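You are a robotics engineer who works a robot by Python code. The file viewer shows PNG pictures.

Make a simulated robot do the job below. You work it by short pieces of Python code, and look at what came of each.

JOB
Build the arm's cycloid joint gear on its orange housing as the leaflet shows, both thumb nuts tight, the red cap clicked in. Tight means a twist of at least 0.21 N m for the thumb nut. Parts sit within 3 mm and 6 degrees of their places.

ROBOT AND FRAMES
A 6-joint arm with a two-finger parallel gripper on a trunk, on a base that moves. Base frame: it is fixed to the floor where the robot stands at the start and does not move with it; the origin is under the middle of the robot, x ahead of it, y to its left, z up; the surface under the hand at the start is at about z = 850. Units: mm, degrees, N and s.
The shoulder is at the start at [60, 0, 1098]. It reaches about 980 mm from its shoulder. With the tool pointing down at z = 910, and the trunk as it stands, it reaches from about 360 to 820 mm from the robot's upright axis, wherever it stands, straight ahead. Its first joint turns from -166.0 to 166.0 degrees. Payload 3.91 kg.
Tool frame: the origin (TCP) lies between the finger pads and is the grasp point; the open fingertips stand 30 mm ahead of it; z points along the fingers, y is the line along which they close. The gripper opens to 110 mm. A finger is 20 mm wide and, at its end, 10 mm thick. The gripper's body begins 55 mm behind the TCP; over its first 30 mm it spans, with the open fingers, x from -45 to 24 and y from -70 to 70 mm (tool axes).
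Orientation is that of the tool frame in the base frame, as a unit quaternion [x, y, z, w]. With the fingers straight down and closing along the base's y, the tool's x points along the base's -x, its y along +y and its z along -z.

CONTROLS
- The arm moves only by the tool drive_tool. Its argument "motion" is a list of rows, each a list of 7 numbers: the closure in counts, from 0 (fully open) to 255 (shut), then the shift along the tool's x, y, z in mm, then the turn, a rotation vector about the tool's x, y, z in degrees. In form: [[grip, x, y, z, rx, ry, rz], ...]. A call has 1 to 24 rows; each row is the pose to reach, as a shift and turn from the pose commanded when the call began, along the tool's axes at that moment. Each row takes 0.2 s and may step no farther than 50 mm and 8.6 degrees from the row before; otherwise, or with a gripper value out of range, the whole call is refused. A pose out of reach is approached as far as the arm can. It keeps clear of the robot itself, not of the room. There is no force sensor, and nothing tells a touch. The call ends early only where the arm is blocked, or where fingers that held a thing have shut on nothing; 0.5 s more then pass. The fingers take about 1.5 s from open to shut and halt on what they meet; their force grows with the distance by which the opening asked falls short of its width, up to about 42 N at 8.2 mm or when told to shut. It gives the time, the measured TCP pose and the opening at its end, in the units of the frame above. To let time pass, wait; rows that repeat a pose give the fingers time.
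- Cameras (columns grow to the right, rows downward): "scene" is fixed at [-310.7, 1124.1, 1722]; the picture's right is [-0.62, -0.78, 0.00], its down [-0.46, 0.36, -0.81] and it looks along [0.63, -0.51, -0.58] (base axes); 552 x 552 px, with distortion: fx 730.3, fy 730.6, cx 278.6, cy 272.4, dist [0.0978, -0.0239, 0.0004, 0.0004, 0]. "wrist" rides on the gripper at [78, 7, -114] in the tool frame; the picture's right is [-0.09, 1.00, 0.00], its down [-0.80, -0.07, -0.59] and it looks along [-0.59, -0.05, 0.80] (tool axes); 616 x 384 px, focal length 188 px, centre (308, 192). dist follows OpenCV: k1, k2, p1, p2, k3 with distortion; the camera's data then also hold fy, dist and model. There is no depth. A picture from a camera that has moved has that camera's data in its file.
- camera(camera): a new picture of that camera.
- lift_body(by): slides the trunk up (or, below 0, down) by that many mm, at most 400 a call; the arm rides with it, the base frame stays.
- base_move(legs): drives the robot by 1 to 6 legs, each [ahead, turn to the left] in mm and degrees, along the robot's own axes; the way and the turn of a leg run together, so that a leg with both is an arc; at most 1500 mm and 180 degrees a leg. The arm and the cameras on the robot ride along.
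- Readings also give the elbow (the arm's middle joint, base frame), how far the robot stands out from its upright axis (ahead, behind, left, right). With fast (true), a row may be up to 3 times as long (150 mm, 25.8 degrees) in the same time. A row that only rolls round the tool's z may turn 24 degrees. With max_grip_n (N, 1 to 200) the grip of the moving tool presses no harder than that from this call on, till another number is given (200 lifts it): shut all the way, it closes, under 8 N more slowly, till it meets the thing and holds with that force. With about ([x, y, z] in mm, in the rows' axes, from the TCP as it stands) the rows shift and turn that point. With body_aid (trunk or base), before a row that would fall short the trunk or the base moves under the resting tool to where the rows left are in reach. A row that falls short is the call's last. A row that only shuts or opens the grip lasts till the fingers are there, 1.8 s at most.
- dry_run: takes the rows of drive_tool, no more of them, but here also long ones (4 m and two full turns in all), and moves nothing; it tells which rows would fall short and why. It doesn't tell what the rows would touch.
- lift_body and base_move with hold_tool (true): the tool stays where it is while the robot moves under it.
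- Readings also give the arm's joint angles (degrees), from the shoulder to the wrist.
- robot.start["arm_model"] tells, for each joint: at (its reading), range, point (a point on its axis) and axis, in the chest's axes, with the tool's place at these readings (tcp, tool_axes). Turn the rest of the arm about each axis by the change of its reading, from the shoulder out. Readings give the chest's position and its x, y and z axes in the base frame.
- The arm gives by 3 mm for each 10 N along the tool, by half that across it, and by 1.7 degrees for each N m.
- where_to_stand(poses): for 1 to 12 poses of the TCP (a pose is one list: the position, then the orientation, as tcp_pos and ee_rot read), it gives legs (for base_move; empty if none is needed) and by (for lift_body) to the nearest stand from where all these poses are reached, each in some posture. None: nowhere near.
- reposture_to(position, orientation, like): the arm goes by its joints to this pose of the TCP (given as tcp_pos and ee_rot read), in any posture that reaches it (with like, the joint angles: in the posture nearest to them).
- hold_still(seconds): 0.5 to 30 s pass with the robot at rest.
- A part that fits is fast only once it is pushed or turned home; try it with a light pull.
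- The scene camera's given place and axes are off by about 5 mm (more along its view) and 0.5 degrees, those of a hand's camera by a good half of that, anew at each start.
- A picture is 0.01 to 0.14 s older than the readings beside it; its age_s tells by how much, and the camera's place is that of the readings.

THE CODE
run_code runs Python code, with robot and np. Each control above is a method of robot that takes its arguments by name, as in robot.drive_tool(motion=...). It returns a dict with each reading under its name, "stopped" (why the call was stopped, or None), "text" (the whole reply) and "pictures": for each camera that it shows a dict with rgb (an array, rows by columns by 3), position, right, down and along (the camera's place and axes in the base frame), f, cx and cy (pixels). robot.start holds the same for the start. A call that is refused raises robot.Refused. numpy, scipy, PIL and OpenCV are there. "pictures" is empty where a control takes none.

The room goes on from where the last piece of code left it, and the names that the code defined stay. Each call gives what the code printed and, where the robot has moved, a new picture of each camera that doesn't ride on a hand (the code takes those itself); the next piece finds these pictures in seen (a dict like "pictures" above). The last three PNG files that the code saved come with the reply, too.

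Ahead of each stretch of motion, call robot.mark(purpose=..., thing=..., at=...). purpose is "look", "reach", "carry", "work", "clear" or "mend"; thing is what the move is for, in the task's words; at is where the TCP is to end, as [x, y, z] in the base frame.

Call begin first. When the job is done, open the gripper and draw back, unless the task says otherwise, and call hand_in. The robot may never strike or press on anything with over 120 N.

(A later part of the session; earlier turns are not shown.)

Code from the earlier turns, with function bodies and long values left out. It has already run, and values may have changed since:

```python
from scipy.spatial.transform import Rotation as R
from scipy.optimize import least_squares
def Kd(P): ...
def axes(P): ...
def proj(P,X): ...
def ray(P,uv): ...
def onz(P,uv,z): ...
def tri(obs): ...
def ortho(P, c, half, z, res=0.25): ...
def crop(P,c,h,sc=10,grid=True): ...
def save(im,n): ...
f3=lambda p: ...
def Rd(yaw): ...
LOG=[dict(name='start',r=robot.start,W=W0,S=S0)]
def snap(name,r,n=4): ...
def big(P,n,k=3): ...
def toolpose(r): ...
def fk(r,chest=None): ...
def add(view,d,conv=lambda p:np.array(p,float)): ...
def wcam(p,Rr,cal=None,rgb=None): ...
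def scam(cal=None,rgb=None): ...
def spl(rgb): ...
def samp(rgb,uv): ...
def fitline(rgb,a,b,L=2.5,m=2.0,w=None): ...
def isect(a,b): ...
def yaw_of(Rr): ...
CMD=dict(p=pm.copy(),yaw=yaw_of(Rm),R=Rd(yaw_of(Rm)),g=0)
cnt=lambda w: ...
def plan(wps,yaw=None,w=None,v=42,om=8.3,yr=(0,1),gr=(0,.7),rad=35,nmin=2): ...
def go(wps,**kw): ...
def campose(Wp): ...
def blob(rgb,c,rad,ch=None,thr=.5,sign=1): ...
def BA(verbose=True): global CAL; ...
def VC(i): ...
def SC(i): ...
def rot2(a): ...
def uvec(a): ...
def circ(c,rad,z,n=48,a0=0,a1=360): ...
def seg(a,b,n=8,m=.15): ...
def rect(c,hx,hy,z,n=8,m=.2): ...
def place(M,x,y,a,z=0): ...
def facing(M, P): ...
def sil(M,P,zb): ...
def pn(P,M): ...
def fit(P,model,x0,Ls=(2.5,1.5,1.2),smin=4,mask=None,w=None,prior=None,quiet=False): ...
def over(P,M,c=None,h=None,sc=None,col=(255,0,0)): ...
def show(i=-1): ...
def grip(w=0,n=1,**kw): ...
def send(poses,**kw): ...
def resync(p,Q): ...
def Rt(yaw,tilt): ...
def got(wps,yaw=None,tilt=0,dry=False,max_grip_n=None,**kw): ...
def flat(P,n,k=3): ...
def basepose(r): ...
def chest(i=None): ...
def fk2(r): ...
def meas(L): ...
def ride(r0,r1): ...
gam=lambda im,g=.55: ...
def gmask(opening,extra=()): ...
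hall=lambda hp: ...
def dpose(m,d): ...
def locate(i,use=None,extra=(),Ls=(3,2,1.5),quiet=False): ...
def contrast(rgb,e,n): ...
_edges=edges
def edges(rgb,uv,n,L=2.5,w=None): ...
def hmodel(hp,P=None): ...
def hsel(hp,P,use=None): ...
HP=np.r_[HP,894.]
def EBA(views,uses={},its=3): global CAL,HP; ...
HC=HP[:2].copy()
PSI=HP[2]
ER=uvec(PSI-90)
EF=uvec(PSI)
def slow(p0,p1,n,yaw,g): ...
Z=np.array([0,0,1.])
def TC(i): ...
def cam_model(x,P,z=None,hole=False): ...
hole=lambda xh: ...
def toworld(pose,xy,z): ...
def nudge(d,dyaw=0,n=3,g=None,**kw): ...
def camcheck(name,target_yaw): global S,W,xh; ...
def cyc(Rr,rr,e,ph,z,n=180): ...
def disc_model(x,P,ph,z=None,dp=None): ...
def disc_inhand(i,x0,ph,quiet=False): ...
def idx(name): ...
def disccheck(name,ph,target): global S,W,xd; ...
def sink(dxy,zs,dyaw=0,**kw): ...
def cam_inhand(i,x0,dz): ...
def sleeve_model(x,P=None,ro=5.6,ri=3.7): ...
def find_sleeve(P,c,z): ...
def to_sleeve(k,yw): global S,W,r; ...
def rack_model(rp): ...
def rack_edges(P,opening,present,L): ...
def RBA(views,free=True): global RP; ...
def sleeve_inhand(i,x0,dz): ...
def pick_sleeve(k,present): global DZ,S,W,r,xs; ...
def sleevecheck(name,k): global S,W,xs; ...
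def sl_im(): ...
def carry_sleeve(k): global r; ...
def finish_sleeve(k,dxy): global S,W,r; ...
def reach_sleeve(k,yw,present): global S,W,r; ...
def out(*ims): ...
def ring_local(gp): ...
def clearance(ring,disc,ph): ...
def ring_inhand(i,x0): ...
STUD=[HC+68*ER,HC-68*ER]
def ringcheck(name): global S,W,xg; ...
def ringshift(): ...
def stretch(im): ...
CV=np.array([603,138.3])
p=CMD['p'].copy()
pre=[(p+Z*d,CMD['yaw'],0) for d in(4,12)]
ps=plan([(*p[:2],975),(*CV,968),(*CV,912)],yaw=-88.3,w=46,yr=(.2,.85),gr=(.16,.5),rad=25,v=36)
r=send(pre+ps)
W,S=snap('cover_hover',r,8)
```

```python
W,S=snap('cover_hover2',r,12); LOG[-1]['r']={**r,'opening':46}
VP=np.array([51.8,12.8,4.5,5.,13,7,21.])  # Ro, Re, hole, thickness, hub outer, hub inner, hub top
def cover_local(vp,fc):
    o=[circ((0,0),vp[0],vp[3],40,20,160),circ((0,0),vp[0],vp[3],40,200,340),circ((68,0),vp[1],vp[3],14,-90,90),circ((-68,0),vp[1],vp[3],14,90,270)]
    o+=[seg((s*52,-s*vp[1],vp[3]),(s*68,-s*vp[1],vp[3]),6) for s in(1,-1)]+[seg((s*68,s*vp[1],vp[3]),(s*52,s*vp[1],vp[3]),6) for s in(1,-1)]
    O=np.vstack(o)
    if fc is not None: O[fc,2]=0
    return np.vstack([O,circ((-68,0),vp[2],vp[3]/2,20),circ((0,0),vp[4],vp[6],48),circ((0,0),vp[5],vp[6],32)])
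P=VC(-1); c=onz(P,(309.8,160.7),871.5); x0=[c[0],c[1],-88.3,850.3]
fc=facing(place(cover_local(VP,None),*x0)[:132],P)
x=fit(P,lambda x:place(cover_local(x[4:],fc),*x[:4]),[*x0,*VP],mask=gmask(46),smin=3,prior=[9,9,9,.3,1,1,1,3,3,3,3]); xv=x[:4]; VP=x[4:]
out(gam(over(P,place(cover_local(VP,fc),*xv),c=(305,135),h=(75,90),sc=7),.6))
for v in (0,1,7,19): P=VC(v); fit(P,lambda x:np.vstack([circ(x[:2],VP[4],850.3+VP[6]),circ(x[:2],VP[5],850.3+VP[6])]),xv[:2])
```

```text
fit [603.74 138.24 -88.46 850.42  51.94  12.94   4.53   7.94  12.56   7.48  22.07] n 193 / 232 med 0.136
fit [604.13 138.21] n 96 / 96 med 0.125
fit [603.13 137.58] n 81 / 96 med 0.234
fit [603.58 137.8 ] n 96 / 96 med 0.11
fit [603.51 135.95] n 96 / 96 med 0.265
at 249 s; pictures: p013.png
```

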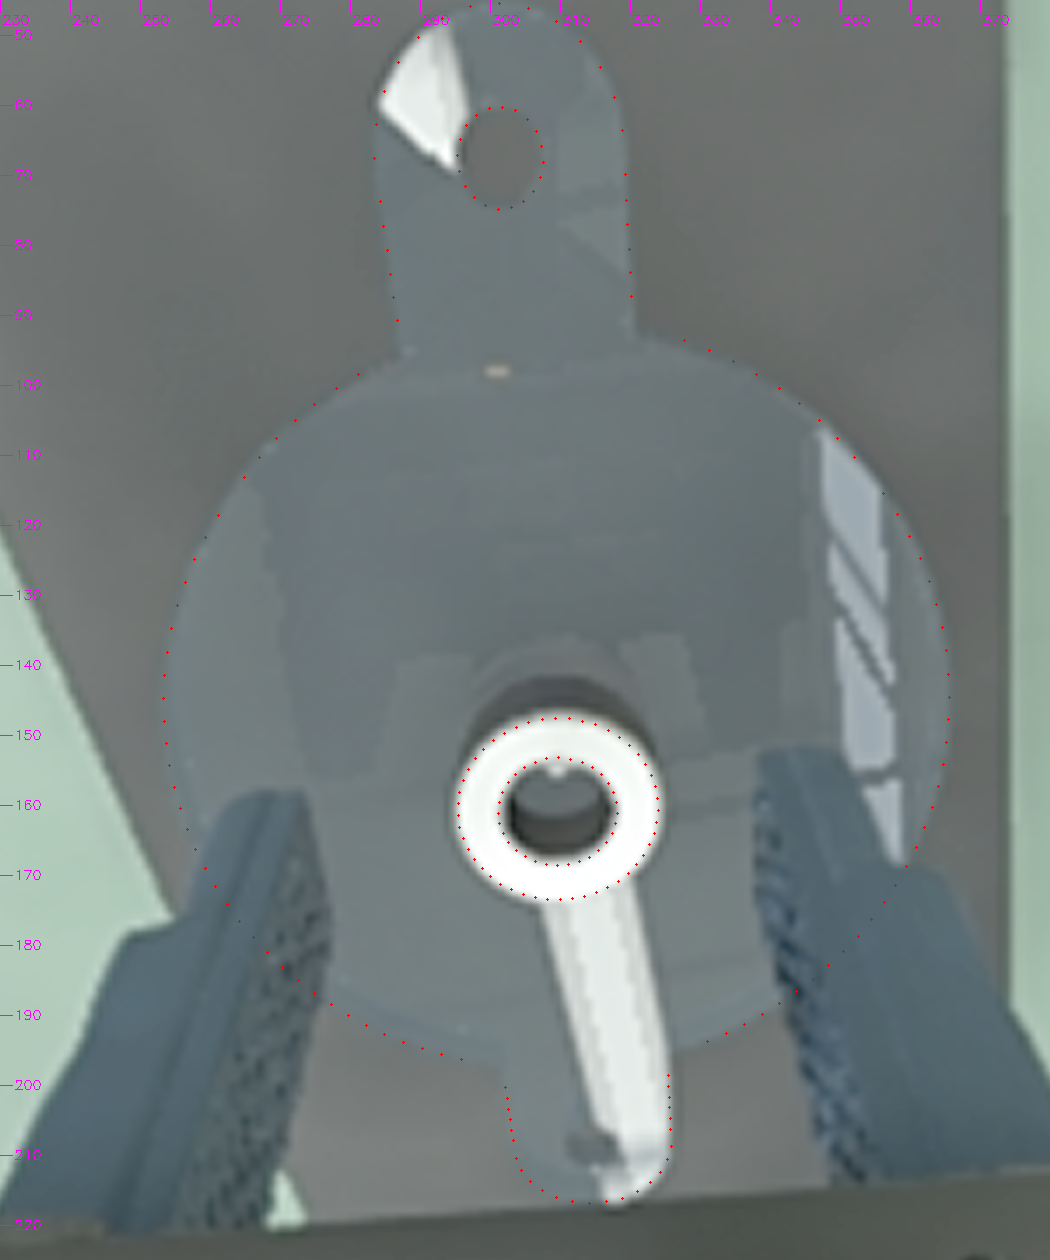

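```python
t=xv[:2]+[.3,-.3]
r=go([(*t,903),(*t,889.3)],yaw=xv[2],w=34,v=6,rad=8,max_grip_n=12); r=grip(0,max_grip_n=12)
def cover_inhand(i,x0):
    P=TC(i); fc=facing(place(cover_local(VP,None),*x0[:4])[:132],P); M0=cover_local(VP,fc)
    def model(x):
        M=place(M0,0,0,x[2]); Q=R.from_rotvec(np.radians([x[4],x[5],0]))
        return np.c_[Q.apply(M[:,:3])+[x[0],x[1],x[3]],Q.apply(M[:,3:])]
    x=fit(P,model,x0,mask=gmask(LOG[i]['r']['opening']),smin=3,Ls=(2,1.5,1.2)); return x,model(x)
W,S=snap('cover_grip',r,10); show(); xk,M=cover_inhand(-1,[0,0,0,-39.5,0,0]); x0=xk.copy()
assert 23<r['opening']<28
robot.mark(purpose='carry',thing='clear cover',at=[*HC,938])
r=nudge([0,0,9],n=3); W,S=snap('cover_lift',r,10); xk,M=cover_inhand(-1,xk)
ims=[gam(over(TC(-1),M,c=(305,130),h=(80,95),sc=5),.6)]
if np.abs(xk-x0).max()<1:
    yw=PSI-90-xk[2]+.1; t=HC-rot2(yw)@xk[:2]+[-.2,.15]; zt=918.6+4-xk[3]
    ps=plan([(*CMD['p'][:2],984),(*t,984),(*t,zt+7)],yaw=yw,v=28,rad=30,yr=(.1,.8)); ps+=slow(ps[-1][0],(*t,zt),5,yw,255)
    r=send(ps); W,S=snap('cover_over',r,8); ims.append(over(TC(-1),M,c=(305,130),h=(80,95),sc=5))
    pp,Q=locate(-1,use=('label','plate','studs'),extra=[proj(TC(-1),circ(xk[:2],13,xk[3]+22)[:,:3])])
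    hb=toworld((pp,Q),xk[:2],xk[3]); print('cover bottom',hb,'off',hb[:2]-HC,yaw_of(Q)+xk[2]-PSI+90)
out(*ims)
```

```text
t 250.7 cmd [604.04 137.94 889.3 ] -88.46 err [-0.64 -0.84  1.7 ] rot err [ 0.24 -0.08 -0.  ] open 35.6 J [46.7, 45.3, 0.0, 94.3, 0.3, 40.4, 50.7] stopped None
t 251.8 cmd [604.04 137.94 889.3 ] -88.46 err [-0.14 -0.94  1.8 ] rot err [-0.08 -0.08  0.08] open 25.6 J [46.6, 45.4, 0.0, 94.3, 0.0, 40.4, 51.1] stopped None
tcp [-0.14 -0.94  1.8 ] cam [-0.78  0.41 -0.18] fk [-0.74 -1.12 -0.01]
fit [ -0.9   -0.06   0.03 -39.37  -0.22   0.1 ] n 159 / 232 med 0.192
t 252.8 cmd [604.04 137.94 898.3 ] -88.46 err [ 0.06 -0.24 -0.9 ] rot err [-0.08 -0.08  0.08] open 25.6 J [46.6, 44.5, 0.0, 94.4, 0.0, 41.1, 51.1] stopped None
fit [ -0.64  -0.06   0.04 -39.11  -0.34  -1.1 ] n 161 / 232 med 0.224
at 253 s; pictures: scene, p014.png
```

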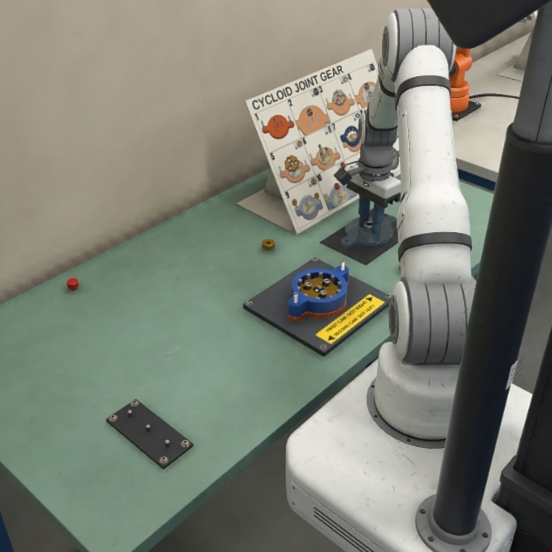

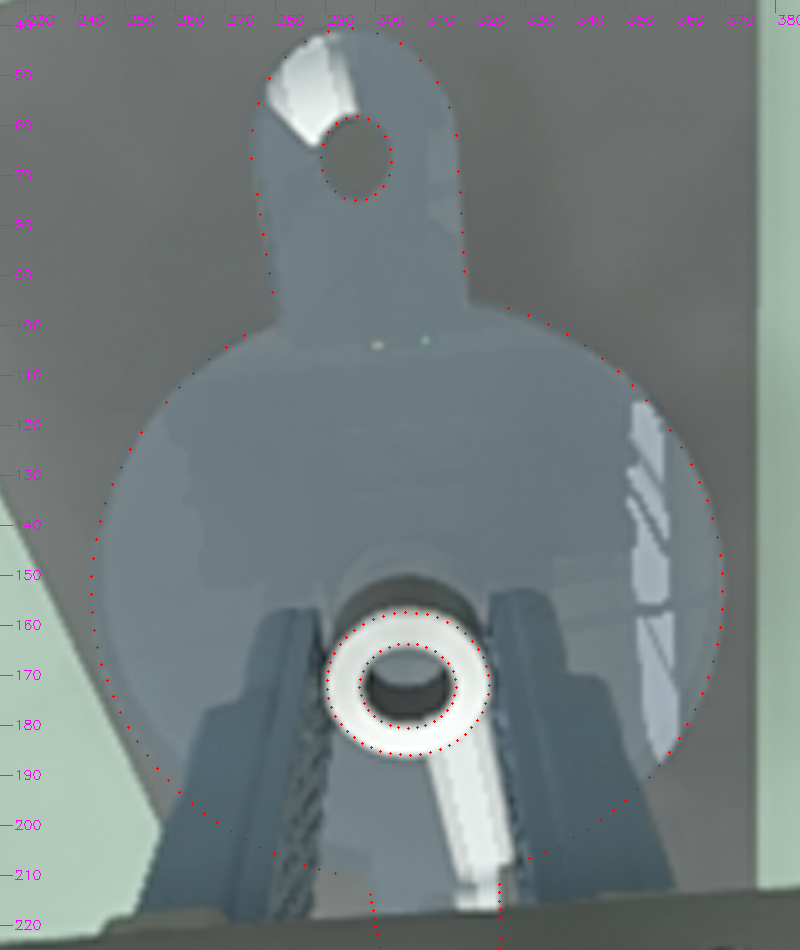

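```python
for nm in('cover_grip','cover_lift'):
    P=TC(idx(nm)); M0=cover_local(VP,None)
    fit(P,lambda x:place(M0[152:],x[0],x[1],0,-39.4),[-.9,0])
    sel=np.r_[94:108,114:120,126:132,132:152]
    fit(P,lambda x:place(M0[sel],x[0],x[1],0,x[2]),[-.9,0,-39.4],smin=3)
a=LOG[idx('cover_grip')]['W']; b=LOG[-1]['W']
out(gam(crop(a,(305,130),(75,95),5)[0],.5),gam(crop(b,(305,130),(75,95),5)[0],.5),np.clip(128+6*(crop(b,(305,130),(75,95),5)[0].astype(int)-crop(a,(305,130),(75,95),5)[0]),0,255).astype(np.uint8))
```

```text
fit [-0.85 -0.02] n 80 / 80 med 0.14
fit [ -0.74  -0.01 -39.11] n 45 / 46 med 0.225
fit [-0.87 -0.04] n 80 / 80 med 0.165
fit [ -0.76  -0.07 -40.48] n 46 / 46 med 0.268
at 253 s; pictures: p015.png
```

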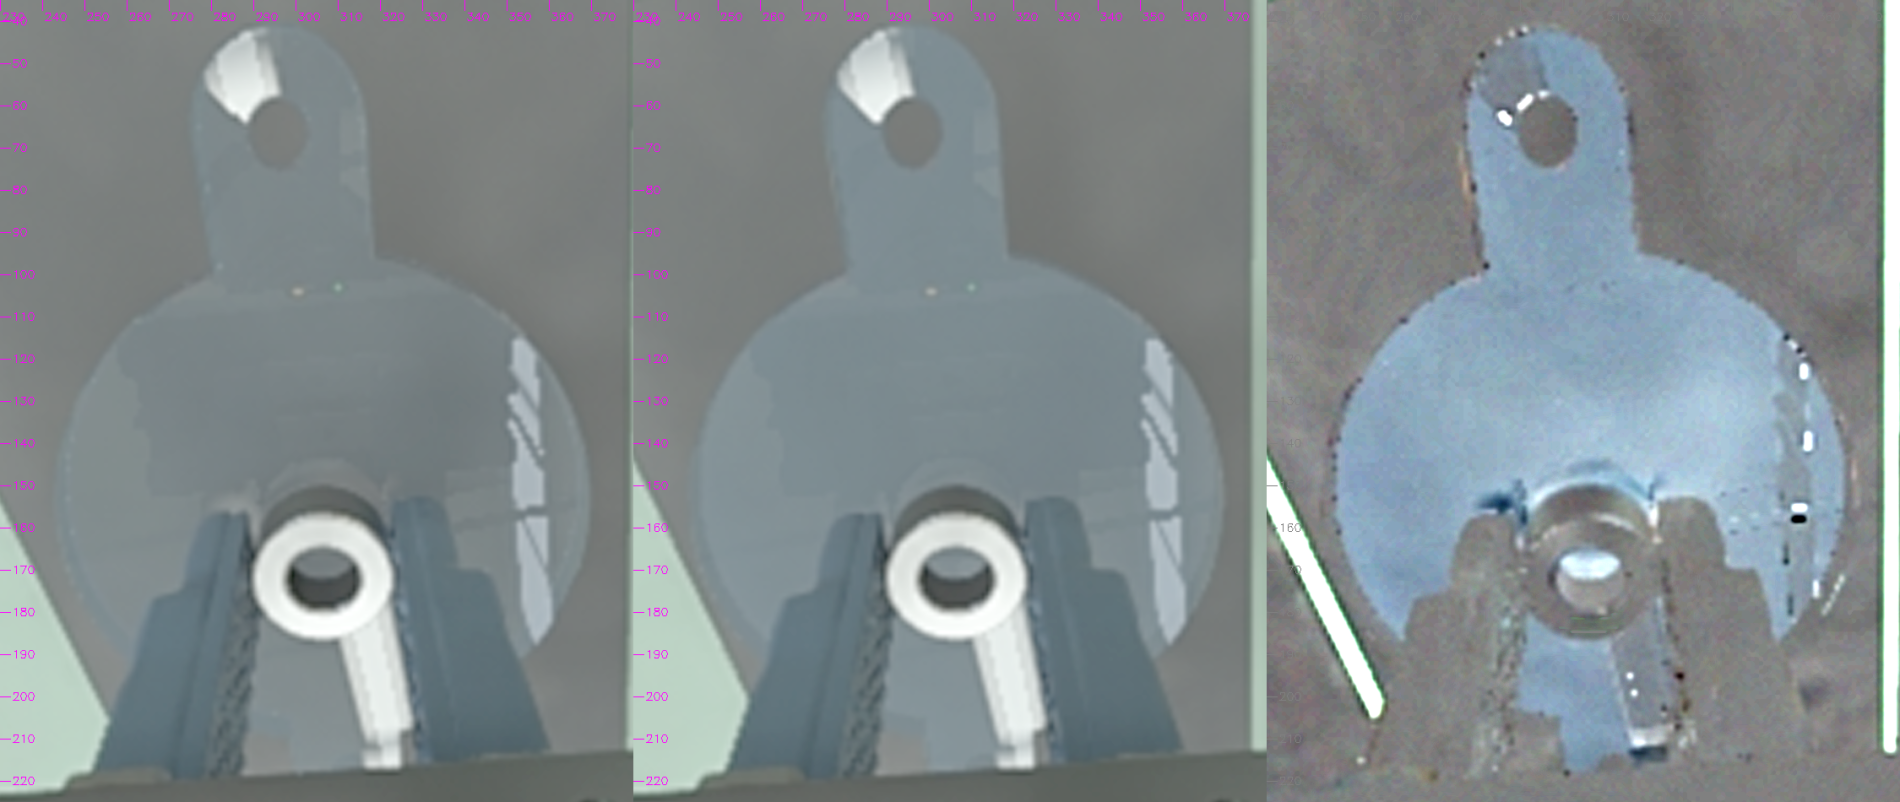

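```python
xk=np.array([-.8,-.04,.03,-39.4,0,0])
def covercheck(name):
    global W,S
    W,S=snap(name,r,8); P=TC(-1); M0=cover_local(VP,None)
    x=fit(P,lambda x:place(M0[152:],x[0],x[1],0,-39.4),[-.9,0])
    ex=[proj(P,circ(xk[:2],13,xk[3]+22)[:,:3]),proj(VC(-1),np.vstack([circ(HC,53,899),circ(HC,53,862)])[:,:3]),proj(VC(-1),np.vstack([circ(s,14,z) for s in STUD for z in(862,899)])[:,:3])]
    LOG[-1]['extra']=ex; pp,Q=locate(-1,use=('label','plate'),extra=ex)
    hb=toworld((pp,Q),xk[:2],xk[3]); dy=yaw_of(Q)+xk[2]-PSI+90; print('cover bottom',hb,'off',hb[:2]-HC,dy)
    s=fit(VC(-1),lambda x:circ(x,2.97,918.6,24),STUD[1],quiet=True); print('near hole - stud',toworld((pp,Q),xk[:2]-[68,0],xk[3])[:2]-s)
    return hb,dy
yw=PSI-90-xk[2]+.1; t=HC-rot2(yw)@xk[:2]+[-.2,.15]; zt=918.6+4-xk[3]
ps=plan([(*CMD['p'][:2],984),(*t,984),(*t,zt+7)],yaw=yw,v=28,rad=30,yr=(.1,.8)); ps+=slow(ps[-1][0],(*t,zt),5,yw,255)
r=send(ps); hb,dy=covercheck('cover_over')
out(crop(W,(305,130),(80,95),5)[0],crop(S,proj(SC(-1),[*HC,900])[0],45,10)[0])
```

```text
t 257.2 cmd [490.56 381.83 962.  ] -81.48 err [-0.46  1.17  0.4 ] rot err [-0.16 -0.01  0.08] open 25.6 J [26.4, 16.5, 0.0, 134.2, -0.1, 29.3, 64.4] stopped None
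fit [-0.87 -0.09] n 80 / 80 med 0.204
fit [ 0.06 -0.92  0.77 -0.02 -0.04 -0.1 ] n 110 / 160 med 0.114
pose [490.52 381.37 962.17] vs cmd [-0.05 -0.47  0.17] [-0.09 -0.05 -0.07]
cover bottom [490.4  382.09 922.77] off [-0.21 -0.38] 0.03353691513764545
near hole - stud [-0.49 -0.4 ]
at 257 s; pictures: scene, p016.png
```

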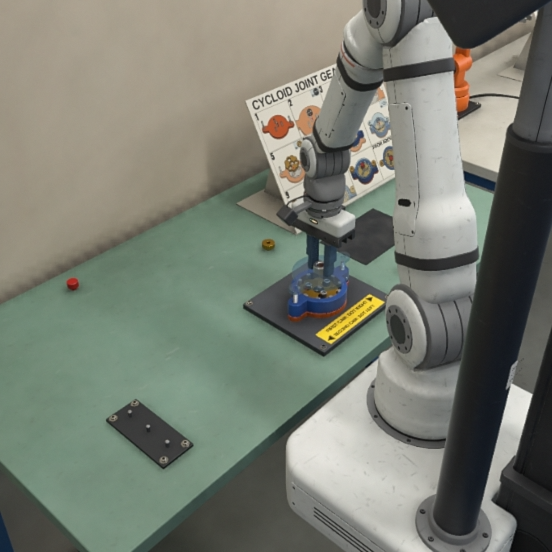

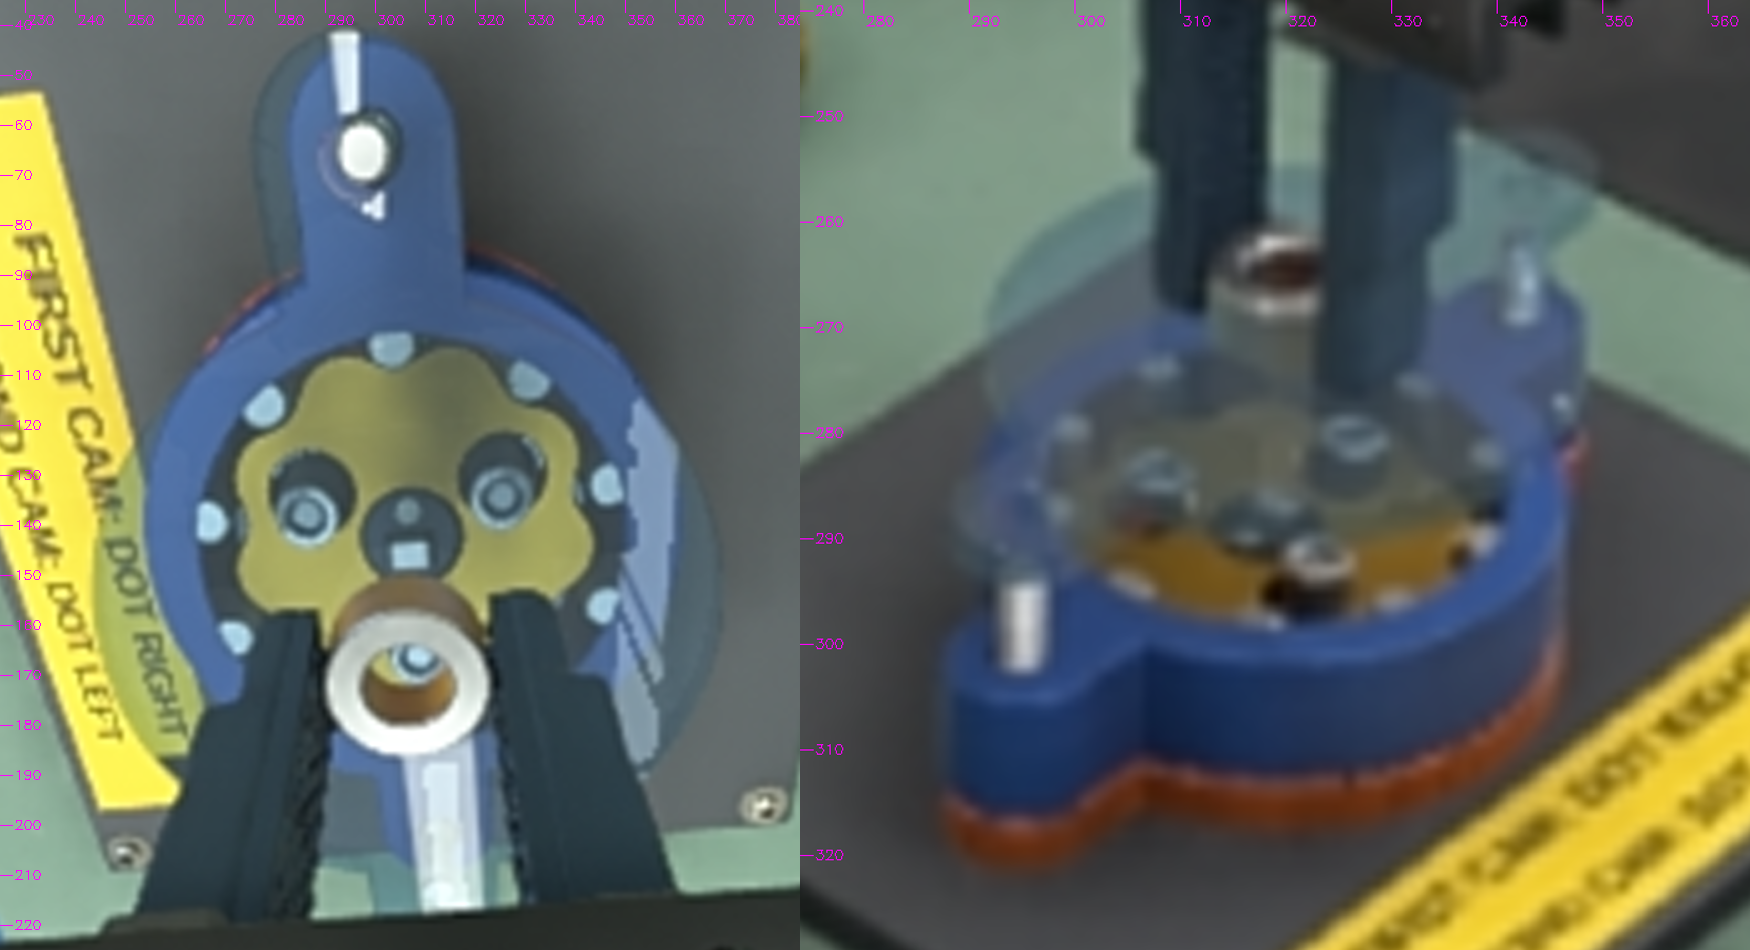

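```python
r=sink([.3,.3],(.6,1.6,2.8,4.2,5.8,7.4,8.6,9.2)); hb,dy=covercheck('cover_2')
M0=cover_local(VP,None); x=fit(TC(-1),lambda x:place(M0[152:],x[0],x[1],0,-39.4),[-.9,0],quiet=True); ims=[crop(W,(305,130),(80,95),5)[0]]
if hb[2]<915.3 and np.abs(x-[-.87,-.06]).max()<.2:
    r=sink(-.4*(hb[:2]-HC),(1.5,4.2,7.5,10.6,13.2,14.8,15.7)); hb,dy=covercheck('cover_3'); show(); ims=[crop(W,(305,130),(80,95),5)[0]]
out(*ims,crop(S,proj(SC(-1),[*HC,900])[0],45,10)[0])
```

```text
t 258.9 cmd [490.86 382.13 952.8 ] -81.48 err [0.24 0.67 1.3 ] rot err [-0.17  0.15  0.08] open 25.6 J [26.3, 17.7, 0.0, 134.5, -0.1, 27.8, 64.5] stopped None
fit [-0.81 -0.11] n 80 / 80 med 0.201
fit [ 0.15 -0.59  0.38 -0.04  0.01 -0.12] n 110 / 160 med 0.117
pose [491.02 382.19 953.55] vs cmd [0.15 0.05 0.75] [-0.12  0.09 -0.09]
cover bottom [490.8  382.89 914.14] off [0.19 0.42] 0.0068463987188209785
near hole - stud [-0.32  0.37]
t 260.7 cmd [490.79 381.96 937.1 ] -81.48 err [-1.29 -0.56  0.5 ] rot err [-0.16 -0.01  0.08] open 25.6 J [26.3, 20.0, 0.0, 134.9, -0.2, 25.1, 64.5] stopped None
fit [-0.93 -0.14] n 80 / 80 med 0.193
fit [ 0.61  0.31  0.63  0.04 -0.01 -0.05] n 103 / 160 med 0.121
pose [490.94 382.17 937.6 ] vs cmd [0.15 0.21 0.5 ] [-0.06 -0.    0.01]
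cover bottom [490.78 382.92 898.2 ] off [0.18 0.45] 0.11453208410723903
near hole - stud [-0.26  0.29]
tcp [-1.29 -0.56  0.5 ] cam [-0.17  0.99 -0.71] fk [ 0.03 -0.65 -0.23]
at 261 s; pictures: scene, p017.png
```

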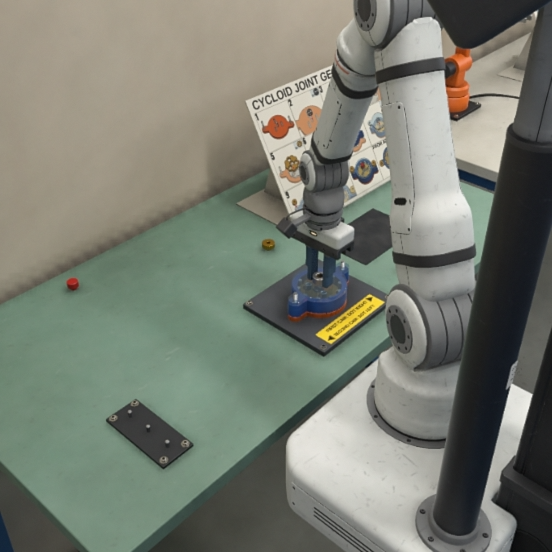

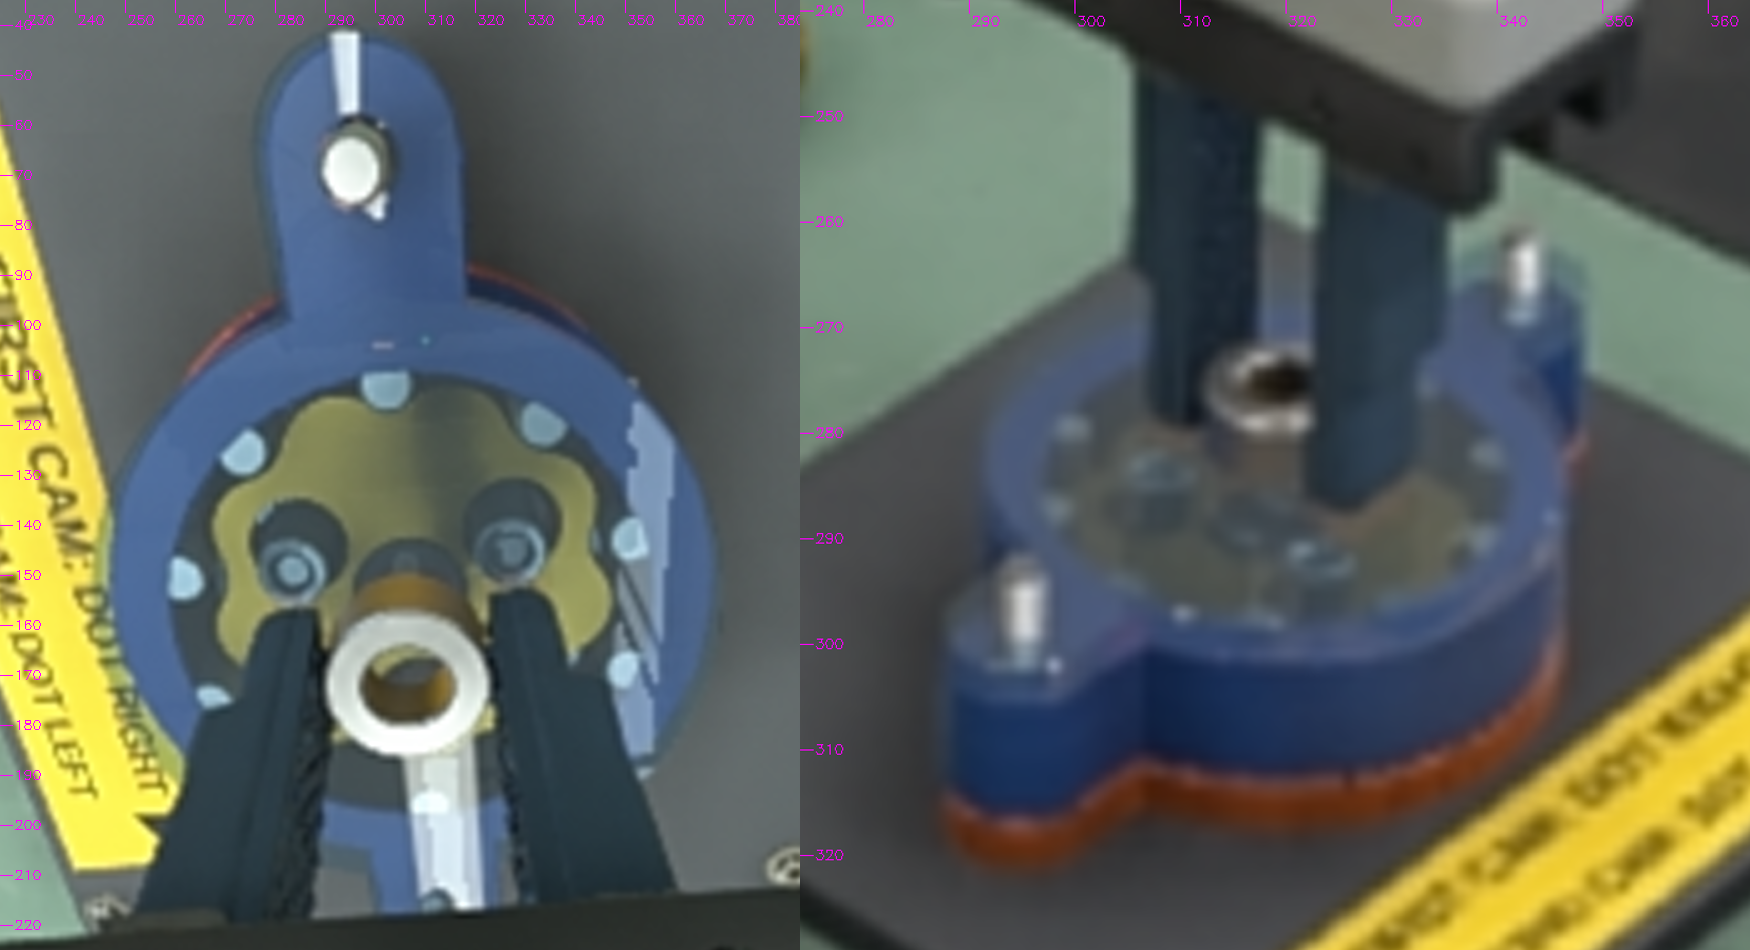

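```python
def nut_model(x,P,z,h,ro,ri):
    O=circ(x[:2],ro,z+h,72); fc=facing(O,P)
    return np.vstack([O,circ(x[:2],ri,z+h,40)])
NA=np.array([464.4,172.2]); NB=np.array([702.5,338.3])
def holeuv(P,c,z): 
    u=proj(P,[*c,z])[0]; s=np.linalg.norm(proj(P,[c[0]+7,c[1]+7,z])[0]-u); return blob(P['rgb'],u,max(3,s*.9),sign=-1,thr=.6)
for c,vs in((NA,[0,7,19,idx('cover_hover2')]),(NB,[1,6,7,idx('ring_hover')])):
    X,e=tri([(VC(v),holeuv(VC(v),c,863)) for v in vs]); print(X,e)
    P=VC(vs[-1] if c is NA else 6); x=fit(P,lambda x:nut_model(x,P,X[2],0,x[2],x[3]),[*X[:2],16,4.3]); c[:]=X[:2]
robot.mark(purpose='clear',thing='clear cover',at=[*CMD['p'][:2],965])
r=grip(34)
robot.mark(purpose='reach',thing='first thumb nut',at=[*NA,882])
r=go([(*CMD['p'][:2],975),(*NA,968),(*NA,906)],yaw=18,w=48,yr=(.07,.95),gr=(.1,.5),rad=25,v=34,om=8.5)
W,S=snap('nutA_hover',r); show(); P=VC(-1); c=onz(P,holeuv(P,NA,862),862)
x=fit(P,lambda x:nut_model(x,P,862,0,x[2],x[3]),[*c[:2],16,4.3]); out(over(P,nut_model(x,P,862,0,x[2],x[3]),h=35,sc=12),crop(S,proj(SC(-1),[*HC,900])[0],45,10)[0])
```

```text
[462.02 173.36 858.71] [array([ 0. , -2.3]), array([0.16, 0.28]), array([-2.33,  2.51]), array([ 1.28, -3.26])]
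fit [459.73 171.45  14.77   4.12] n 74 / 112 med 0.223
[702.88 337.24 859.34] [array([0.34, 1.07]), array([ 5.56, -0.87]), array([ 0.71, -1.  ]), array([-2.76,  4.44])]
fit [702.55 337.21  16.71   2.49] n 53 / 112 med 0.346
t 261.3 cmd [490.79 381.96 937.1 ] -81.48 err [-0.99 -0.56  0.3 ] rot err [-0.16 -0.01  0.08] open 33.7 J [26.3, 20.1, 0.0, 134.8, -0.2, 25.1, 64.5] stopped None
t 264.7 cmd [462.02 173.36 906.  ] 18.0 err [-0.52  1.24  1.4 ] rot err [0.32 0.17 0.3 ] open 47.4 J [54.0, 31.4, 0.0, 120.3, 0.2, 28.5, -63.2] stopped None
tcp [-0.52  1.24  1.4 ] cam [0.45 0.46 0.73] fk [ 0.01 -0.87  0.71]
fit [466.07 172.77  13.95   4.38] n 111 / 112 med 0.114
at 265 s; pictures: scene, p018.png
```

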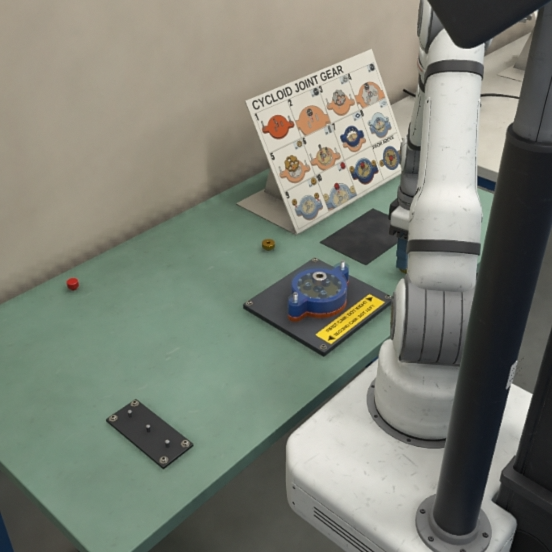

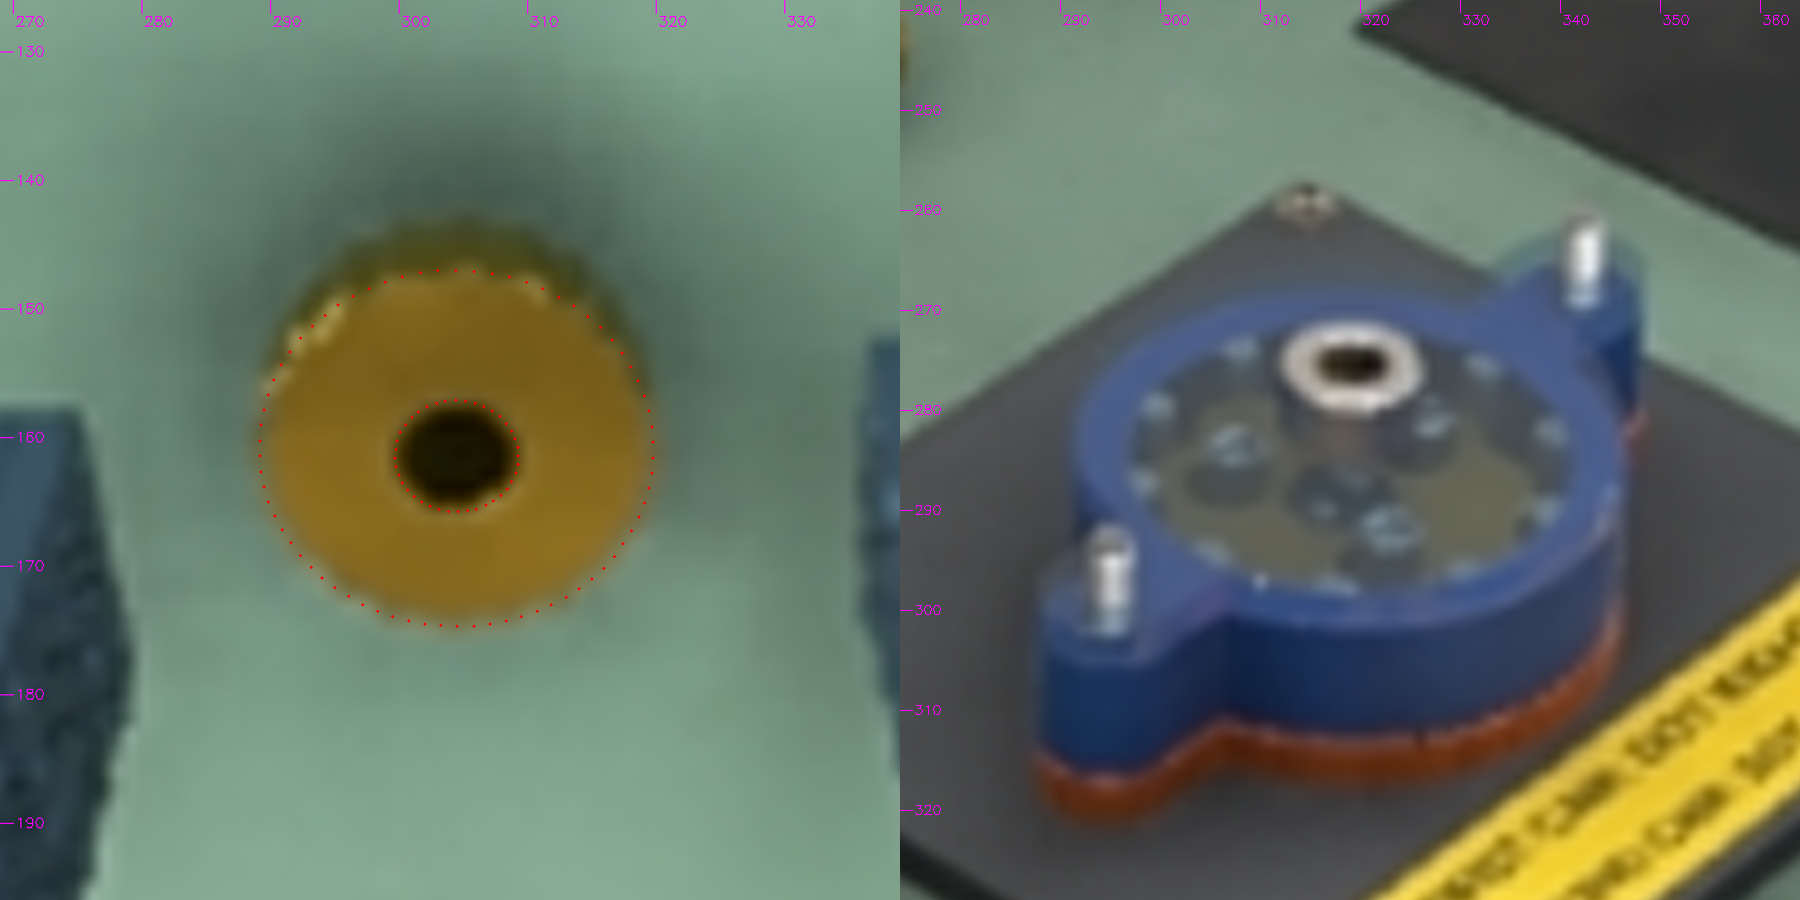

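```python
def mfit(Ps,model,x0,Ls=(3,2,1.3),smin=6):
    x=np.array(x0,float)
    for L in Ls:
        D=[]
        for P in Ps:
            uv,n=pn(P,model(x)); e,s=edges(P['rgb'],uv,n,L); k=s>smin; D.append((k,e[k],n[k]))
        f=lambda y:np.concatenate([((proj(P,model(y)[k,:3])-e)*n).sum(1) for P,(k,e,n) in zip(Ps,D)])
        s=least_squares(f,x,loss='cauchy',f_scale=.4); x=s.x
    print('mfit',x,np.median(np.abs(s.fun))); return x
nm=lambda x:np.vstack([circ(x[:2],x[3],x[2],72),circ(x[:2],x[4],x[2],40)])
xa=mfit([VC(v) for v in(0,7,19,idx('cover_hover2'),-1)],nm,[465.5,172.3,862.5,14,4.3])
xb=mfit([VC(v) for v in(1,6,7,idx('ring_hover'))],nm,[702.5,338,862.5,14,4.3])
out(over(VC(19),nm(xa),h=25,sc=12),over(VC(idx('cover_hover2')),nm(xa),h=30,sc=10),over(VC(idx('ring_hover')),np.vstack([nm(xb),circ(xb[:2],14,849.8,36)]),h=25,sc=12),crop(LOG[20]['W'],(120,285),20,15)[0])
```

```text
mfit [464.64 172.27 864.78  13.59   4.31] 0.17622323783135282
mfit [703.14 337.43 864.55  13.75   4.3 ] 0.1512181525861692
at 265 s; pictures: p019.png
```

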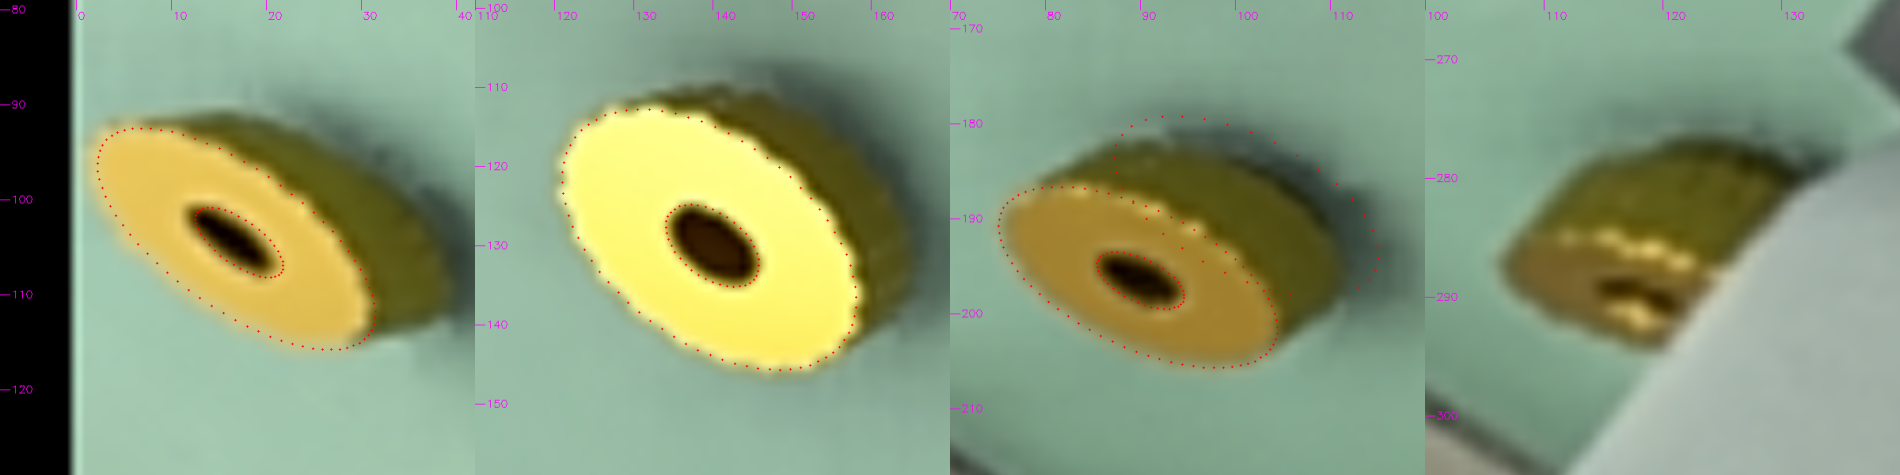

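```python
NA=xa[:2]; NB=xb[:2]; NH=14.9; NR=13.7
def nut_inhand(i,x0,free=False,quiet=False):
    P=TC(i); m=gmask(LOG[i]['r']['opening']+1)
    if free: return fit(P,lambda x:nm([x[0],x[1],x[2],NR,4.3]),x0,mask=m,quiet=quiet,smin=6)
    return np.r_[fit(P,lambda x:nm([x[0],x[1],x0[2],NR,4.3]),x0[:2],mask=m,quiet=quiet,smin=6),x0[2]]
def down_on_nut(c,name):
    global r,W,S
    r=go([(*c,899),(*c,882.1)],w=35,v=5,rad=6,max_grip_n=12)
    W,S=snap(name,r); show(); dz=(meas(LOG[-1])[0][2]+CMD['p'][2]+.7)/2-864.7
    x=nut_inhand(-1,[0,0,-dz]); nut_inhand(-1,x,True); return x
xn=down_on_nut(NA+[.1,0],'nutA_down')
out(over(TC(-1),nm([*xn,NR,4.3]),h=35,sc=12))
```

```text
t 266.3 cmd [464.74 172.27 882.1 ] 18.0 err [0.36 0.03 0.1 ] rot err [0.19 0.26 0.3 ] open 36.0 J [53.8, 34.8, 0.0, 119.7, 0.1, 25.8, -62.9] stopped None
tcp [0.36 0.03 0.1 ] cam [0.96 1.74 0.62] fk [ 0.34 -0.83  0.08]
fit [-0.93 -0.15] n 109 / 112 med 0.115
fit [ -0.8   -0.16 -18.09] n 109 / 112 med 0.118
at 266 s; pictures: scene, p020.png
```

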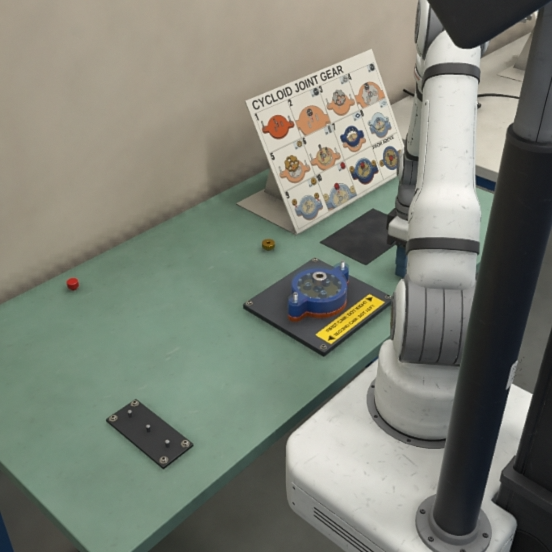

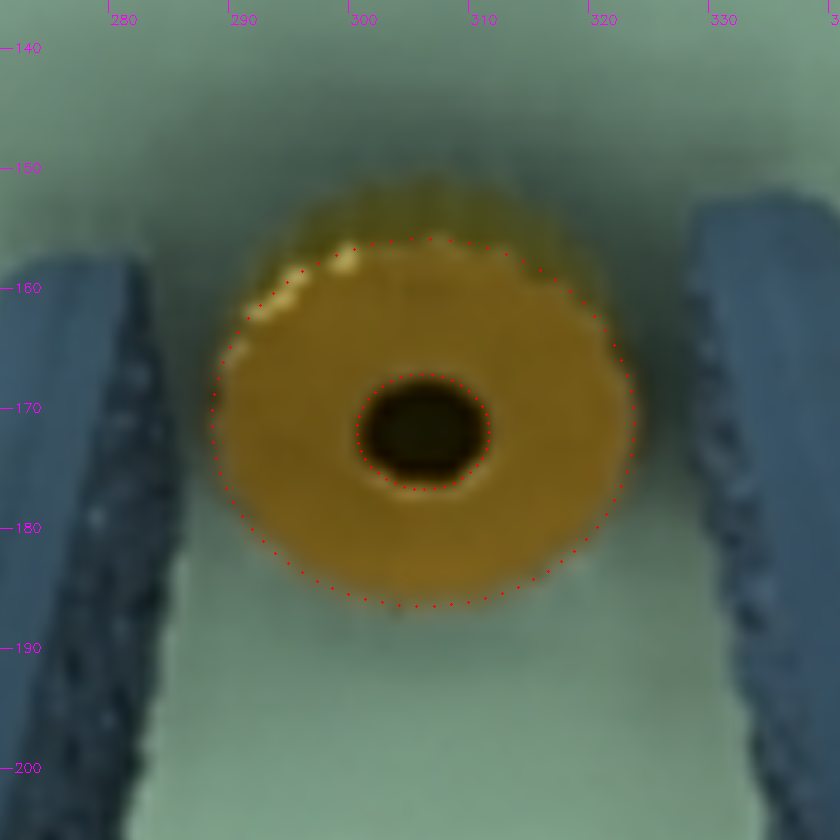

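```python
def close_on_nut(xn):
    global r,W,S
    p=CMD['p']+np.r_[rot2(CMD['yaw'])@xn[:2]*.85,0]
    r=send([(p,CMD['yaw'],cnt(31)),(p,CMD['yaw'],255)],max_grip_n=12); W,S=snap('nut_grip',r)
    x=nut_inhand(-1,xn); assert 25<r['opening']<30
    return x
def nutcheck(name,k):
    global W,S
    W,S=snap(name,r,6); P=TC(-1); x=nut_inhand(-1,xn,quiet=True)
    V=VC(-1); ex=[proj(P,circ(xn[:2],15,xn[2])[:,:3]),proj(V,np.vstack([circ(HC,53,907),circ(HC,53,862)])[:,:3])]
    E=np.vstack([circ(HC+t*ER,14,z,12) for t in np.linspace(-68,68,9) for z in(862,907)])[:,:3]; E=E[(E-V['position'])@V['along']>30]; ex.append(proj(V,E))
    LOG[-1]['extra']=ex; pp,Q=locate(-1,use=('label','plate'),extra=ex)
    hb=toworld((pp,Q),xn[:2],xn[2]-NH); print('nut bottom',hb,'off',hb[:2]-STUD[k],'slip',x[:2]-xn[:2])
    return hb,x[:2]-xn[:2]
def carry_nut(k,yw,via=None):
    global r,W,S,xn
    robot.mark(purpose='carry',thing=['first','second'][k]+' thumb nut',at=[*STUD[k],945])
    r=nudge([0,0,8],n=3); W,S=snap('nut_lift',r); x=nut_inhand(-1,xn); assert np.abs(x-xn).max()<.35
    t=STUD[k]-rot2(yw)@xn[:2]+[-.1,.25]; zt=918.6+4+NH-xn[2]
    ps=plan([(*CMD['p'][:2],972),(*t,972),(*t,zt+6)],yaw=yw,v=26,rad=30,yr=(.02,.97),om=8.5); ps+=slow(ps[-1][0],(*t,zt),min(5,24-len(ps)),yw,255)
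    r=send(ps); return nutcheck('nut%d_over'%k,k)
xn=close_on_nut(np.array([-.87,-.15,-18.]))
hb,sl=carry_nut(0,137)
out(over(VC(-1),np.vstack([hall(HP)[hsel(HP,VC(-1),('label','plate','studs'))]]),c=(305,130),h=(190,125),sc=5))
```

```text
t 267.9 cmd [464.07 171.92 882.1 ] 18.0 err [-0.27 -0.12  0.5 ] rot err [0.21 0.15 0.3 ] open 27.2 J [53.9, 34.7, 0.0, 119.8, 0.2, 25.7, -63.0] stopped None
fit [ 0.83 -0.  ] n 81 / 112 med 0.159
t 269.0 cmd [464.07 171.92 890.1 ] 18.0 err [ 0.23 -0.42  0.7 ] rot err [0.21 0.15 0.3 ] open 27.2 J [53.9, 33.8, 0.0, 119.8, 0.2, 26.7, -63.0] stopped None
fit [ 0.81 -0.05] n 81 / 112 med 0.123
t 273.7 cmd [501.11 314.88 955.5 ] 137 err [-0.51  0.12 -0.4 ] rot err [ 0.02 -0.26  0.04] open 27.2 J [35.2, 20.6, 0.0, 128.7, 0.1, 30.5, -163.0] stopped None
fit [-0.05 -0.62  0.92 -0.28  0.01  0.02] n 52 / 140 med 0.09
pose [500.95 314.65 956.2 ] vs cmd [-0.15 -0.24  0.7 ] [-0.29 -0.17 -0.01]
nut bottom [500.44 315.05 923.3 ] off [-0.16 -0.15] slip [0.09 0.12]
at 274 s; pictures: scene, p021.png
```

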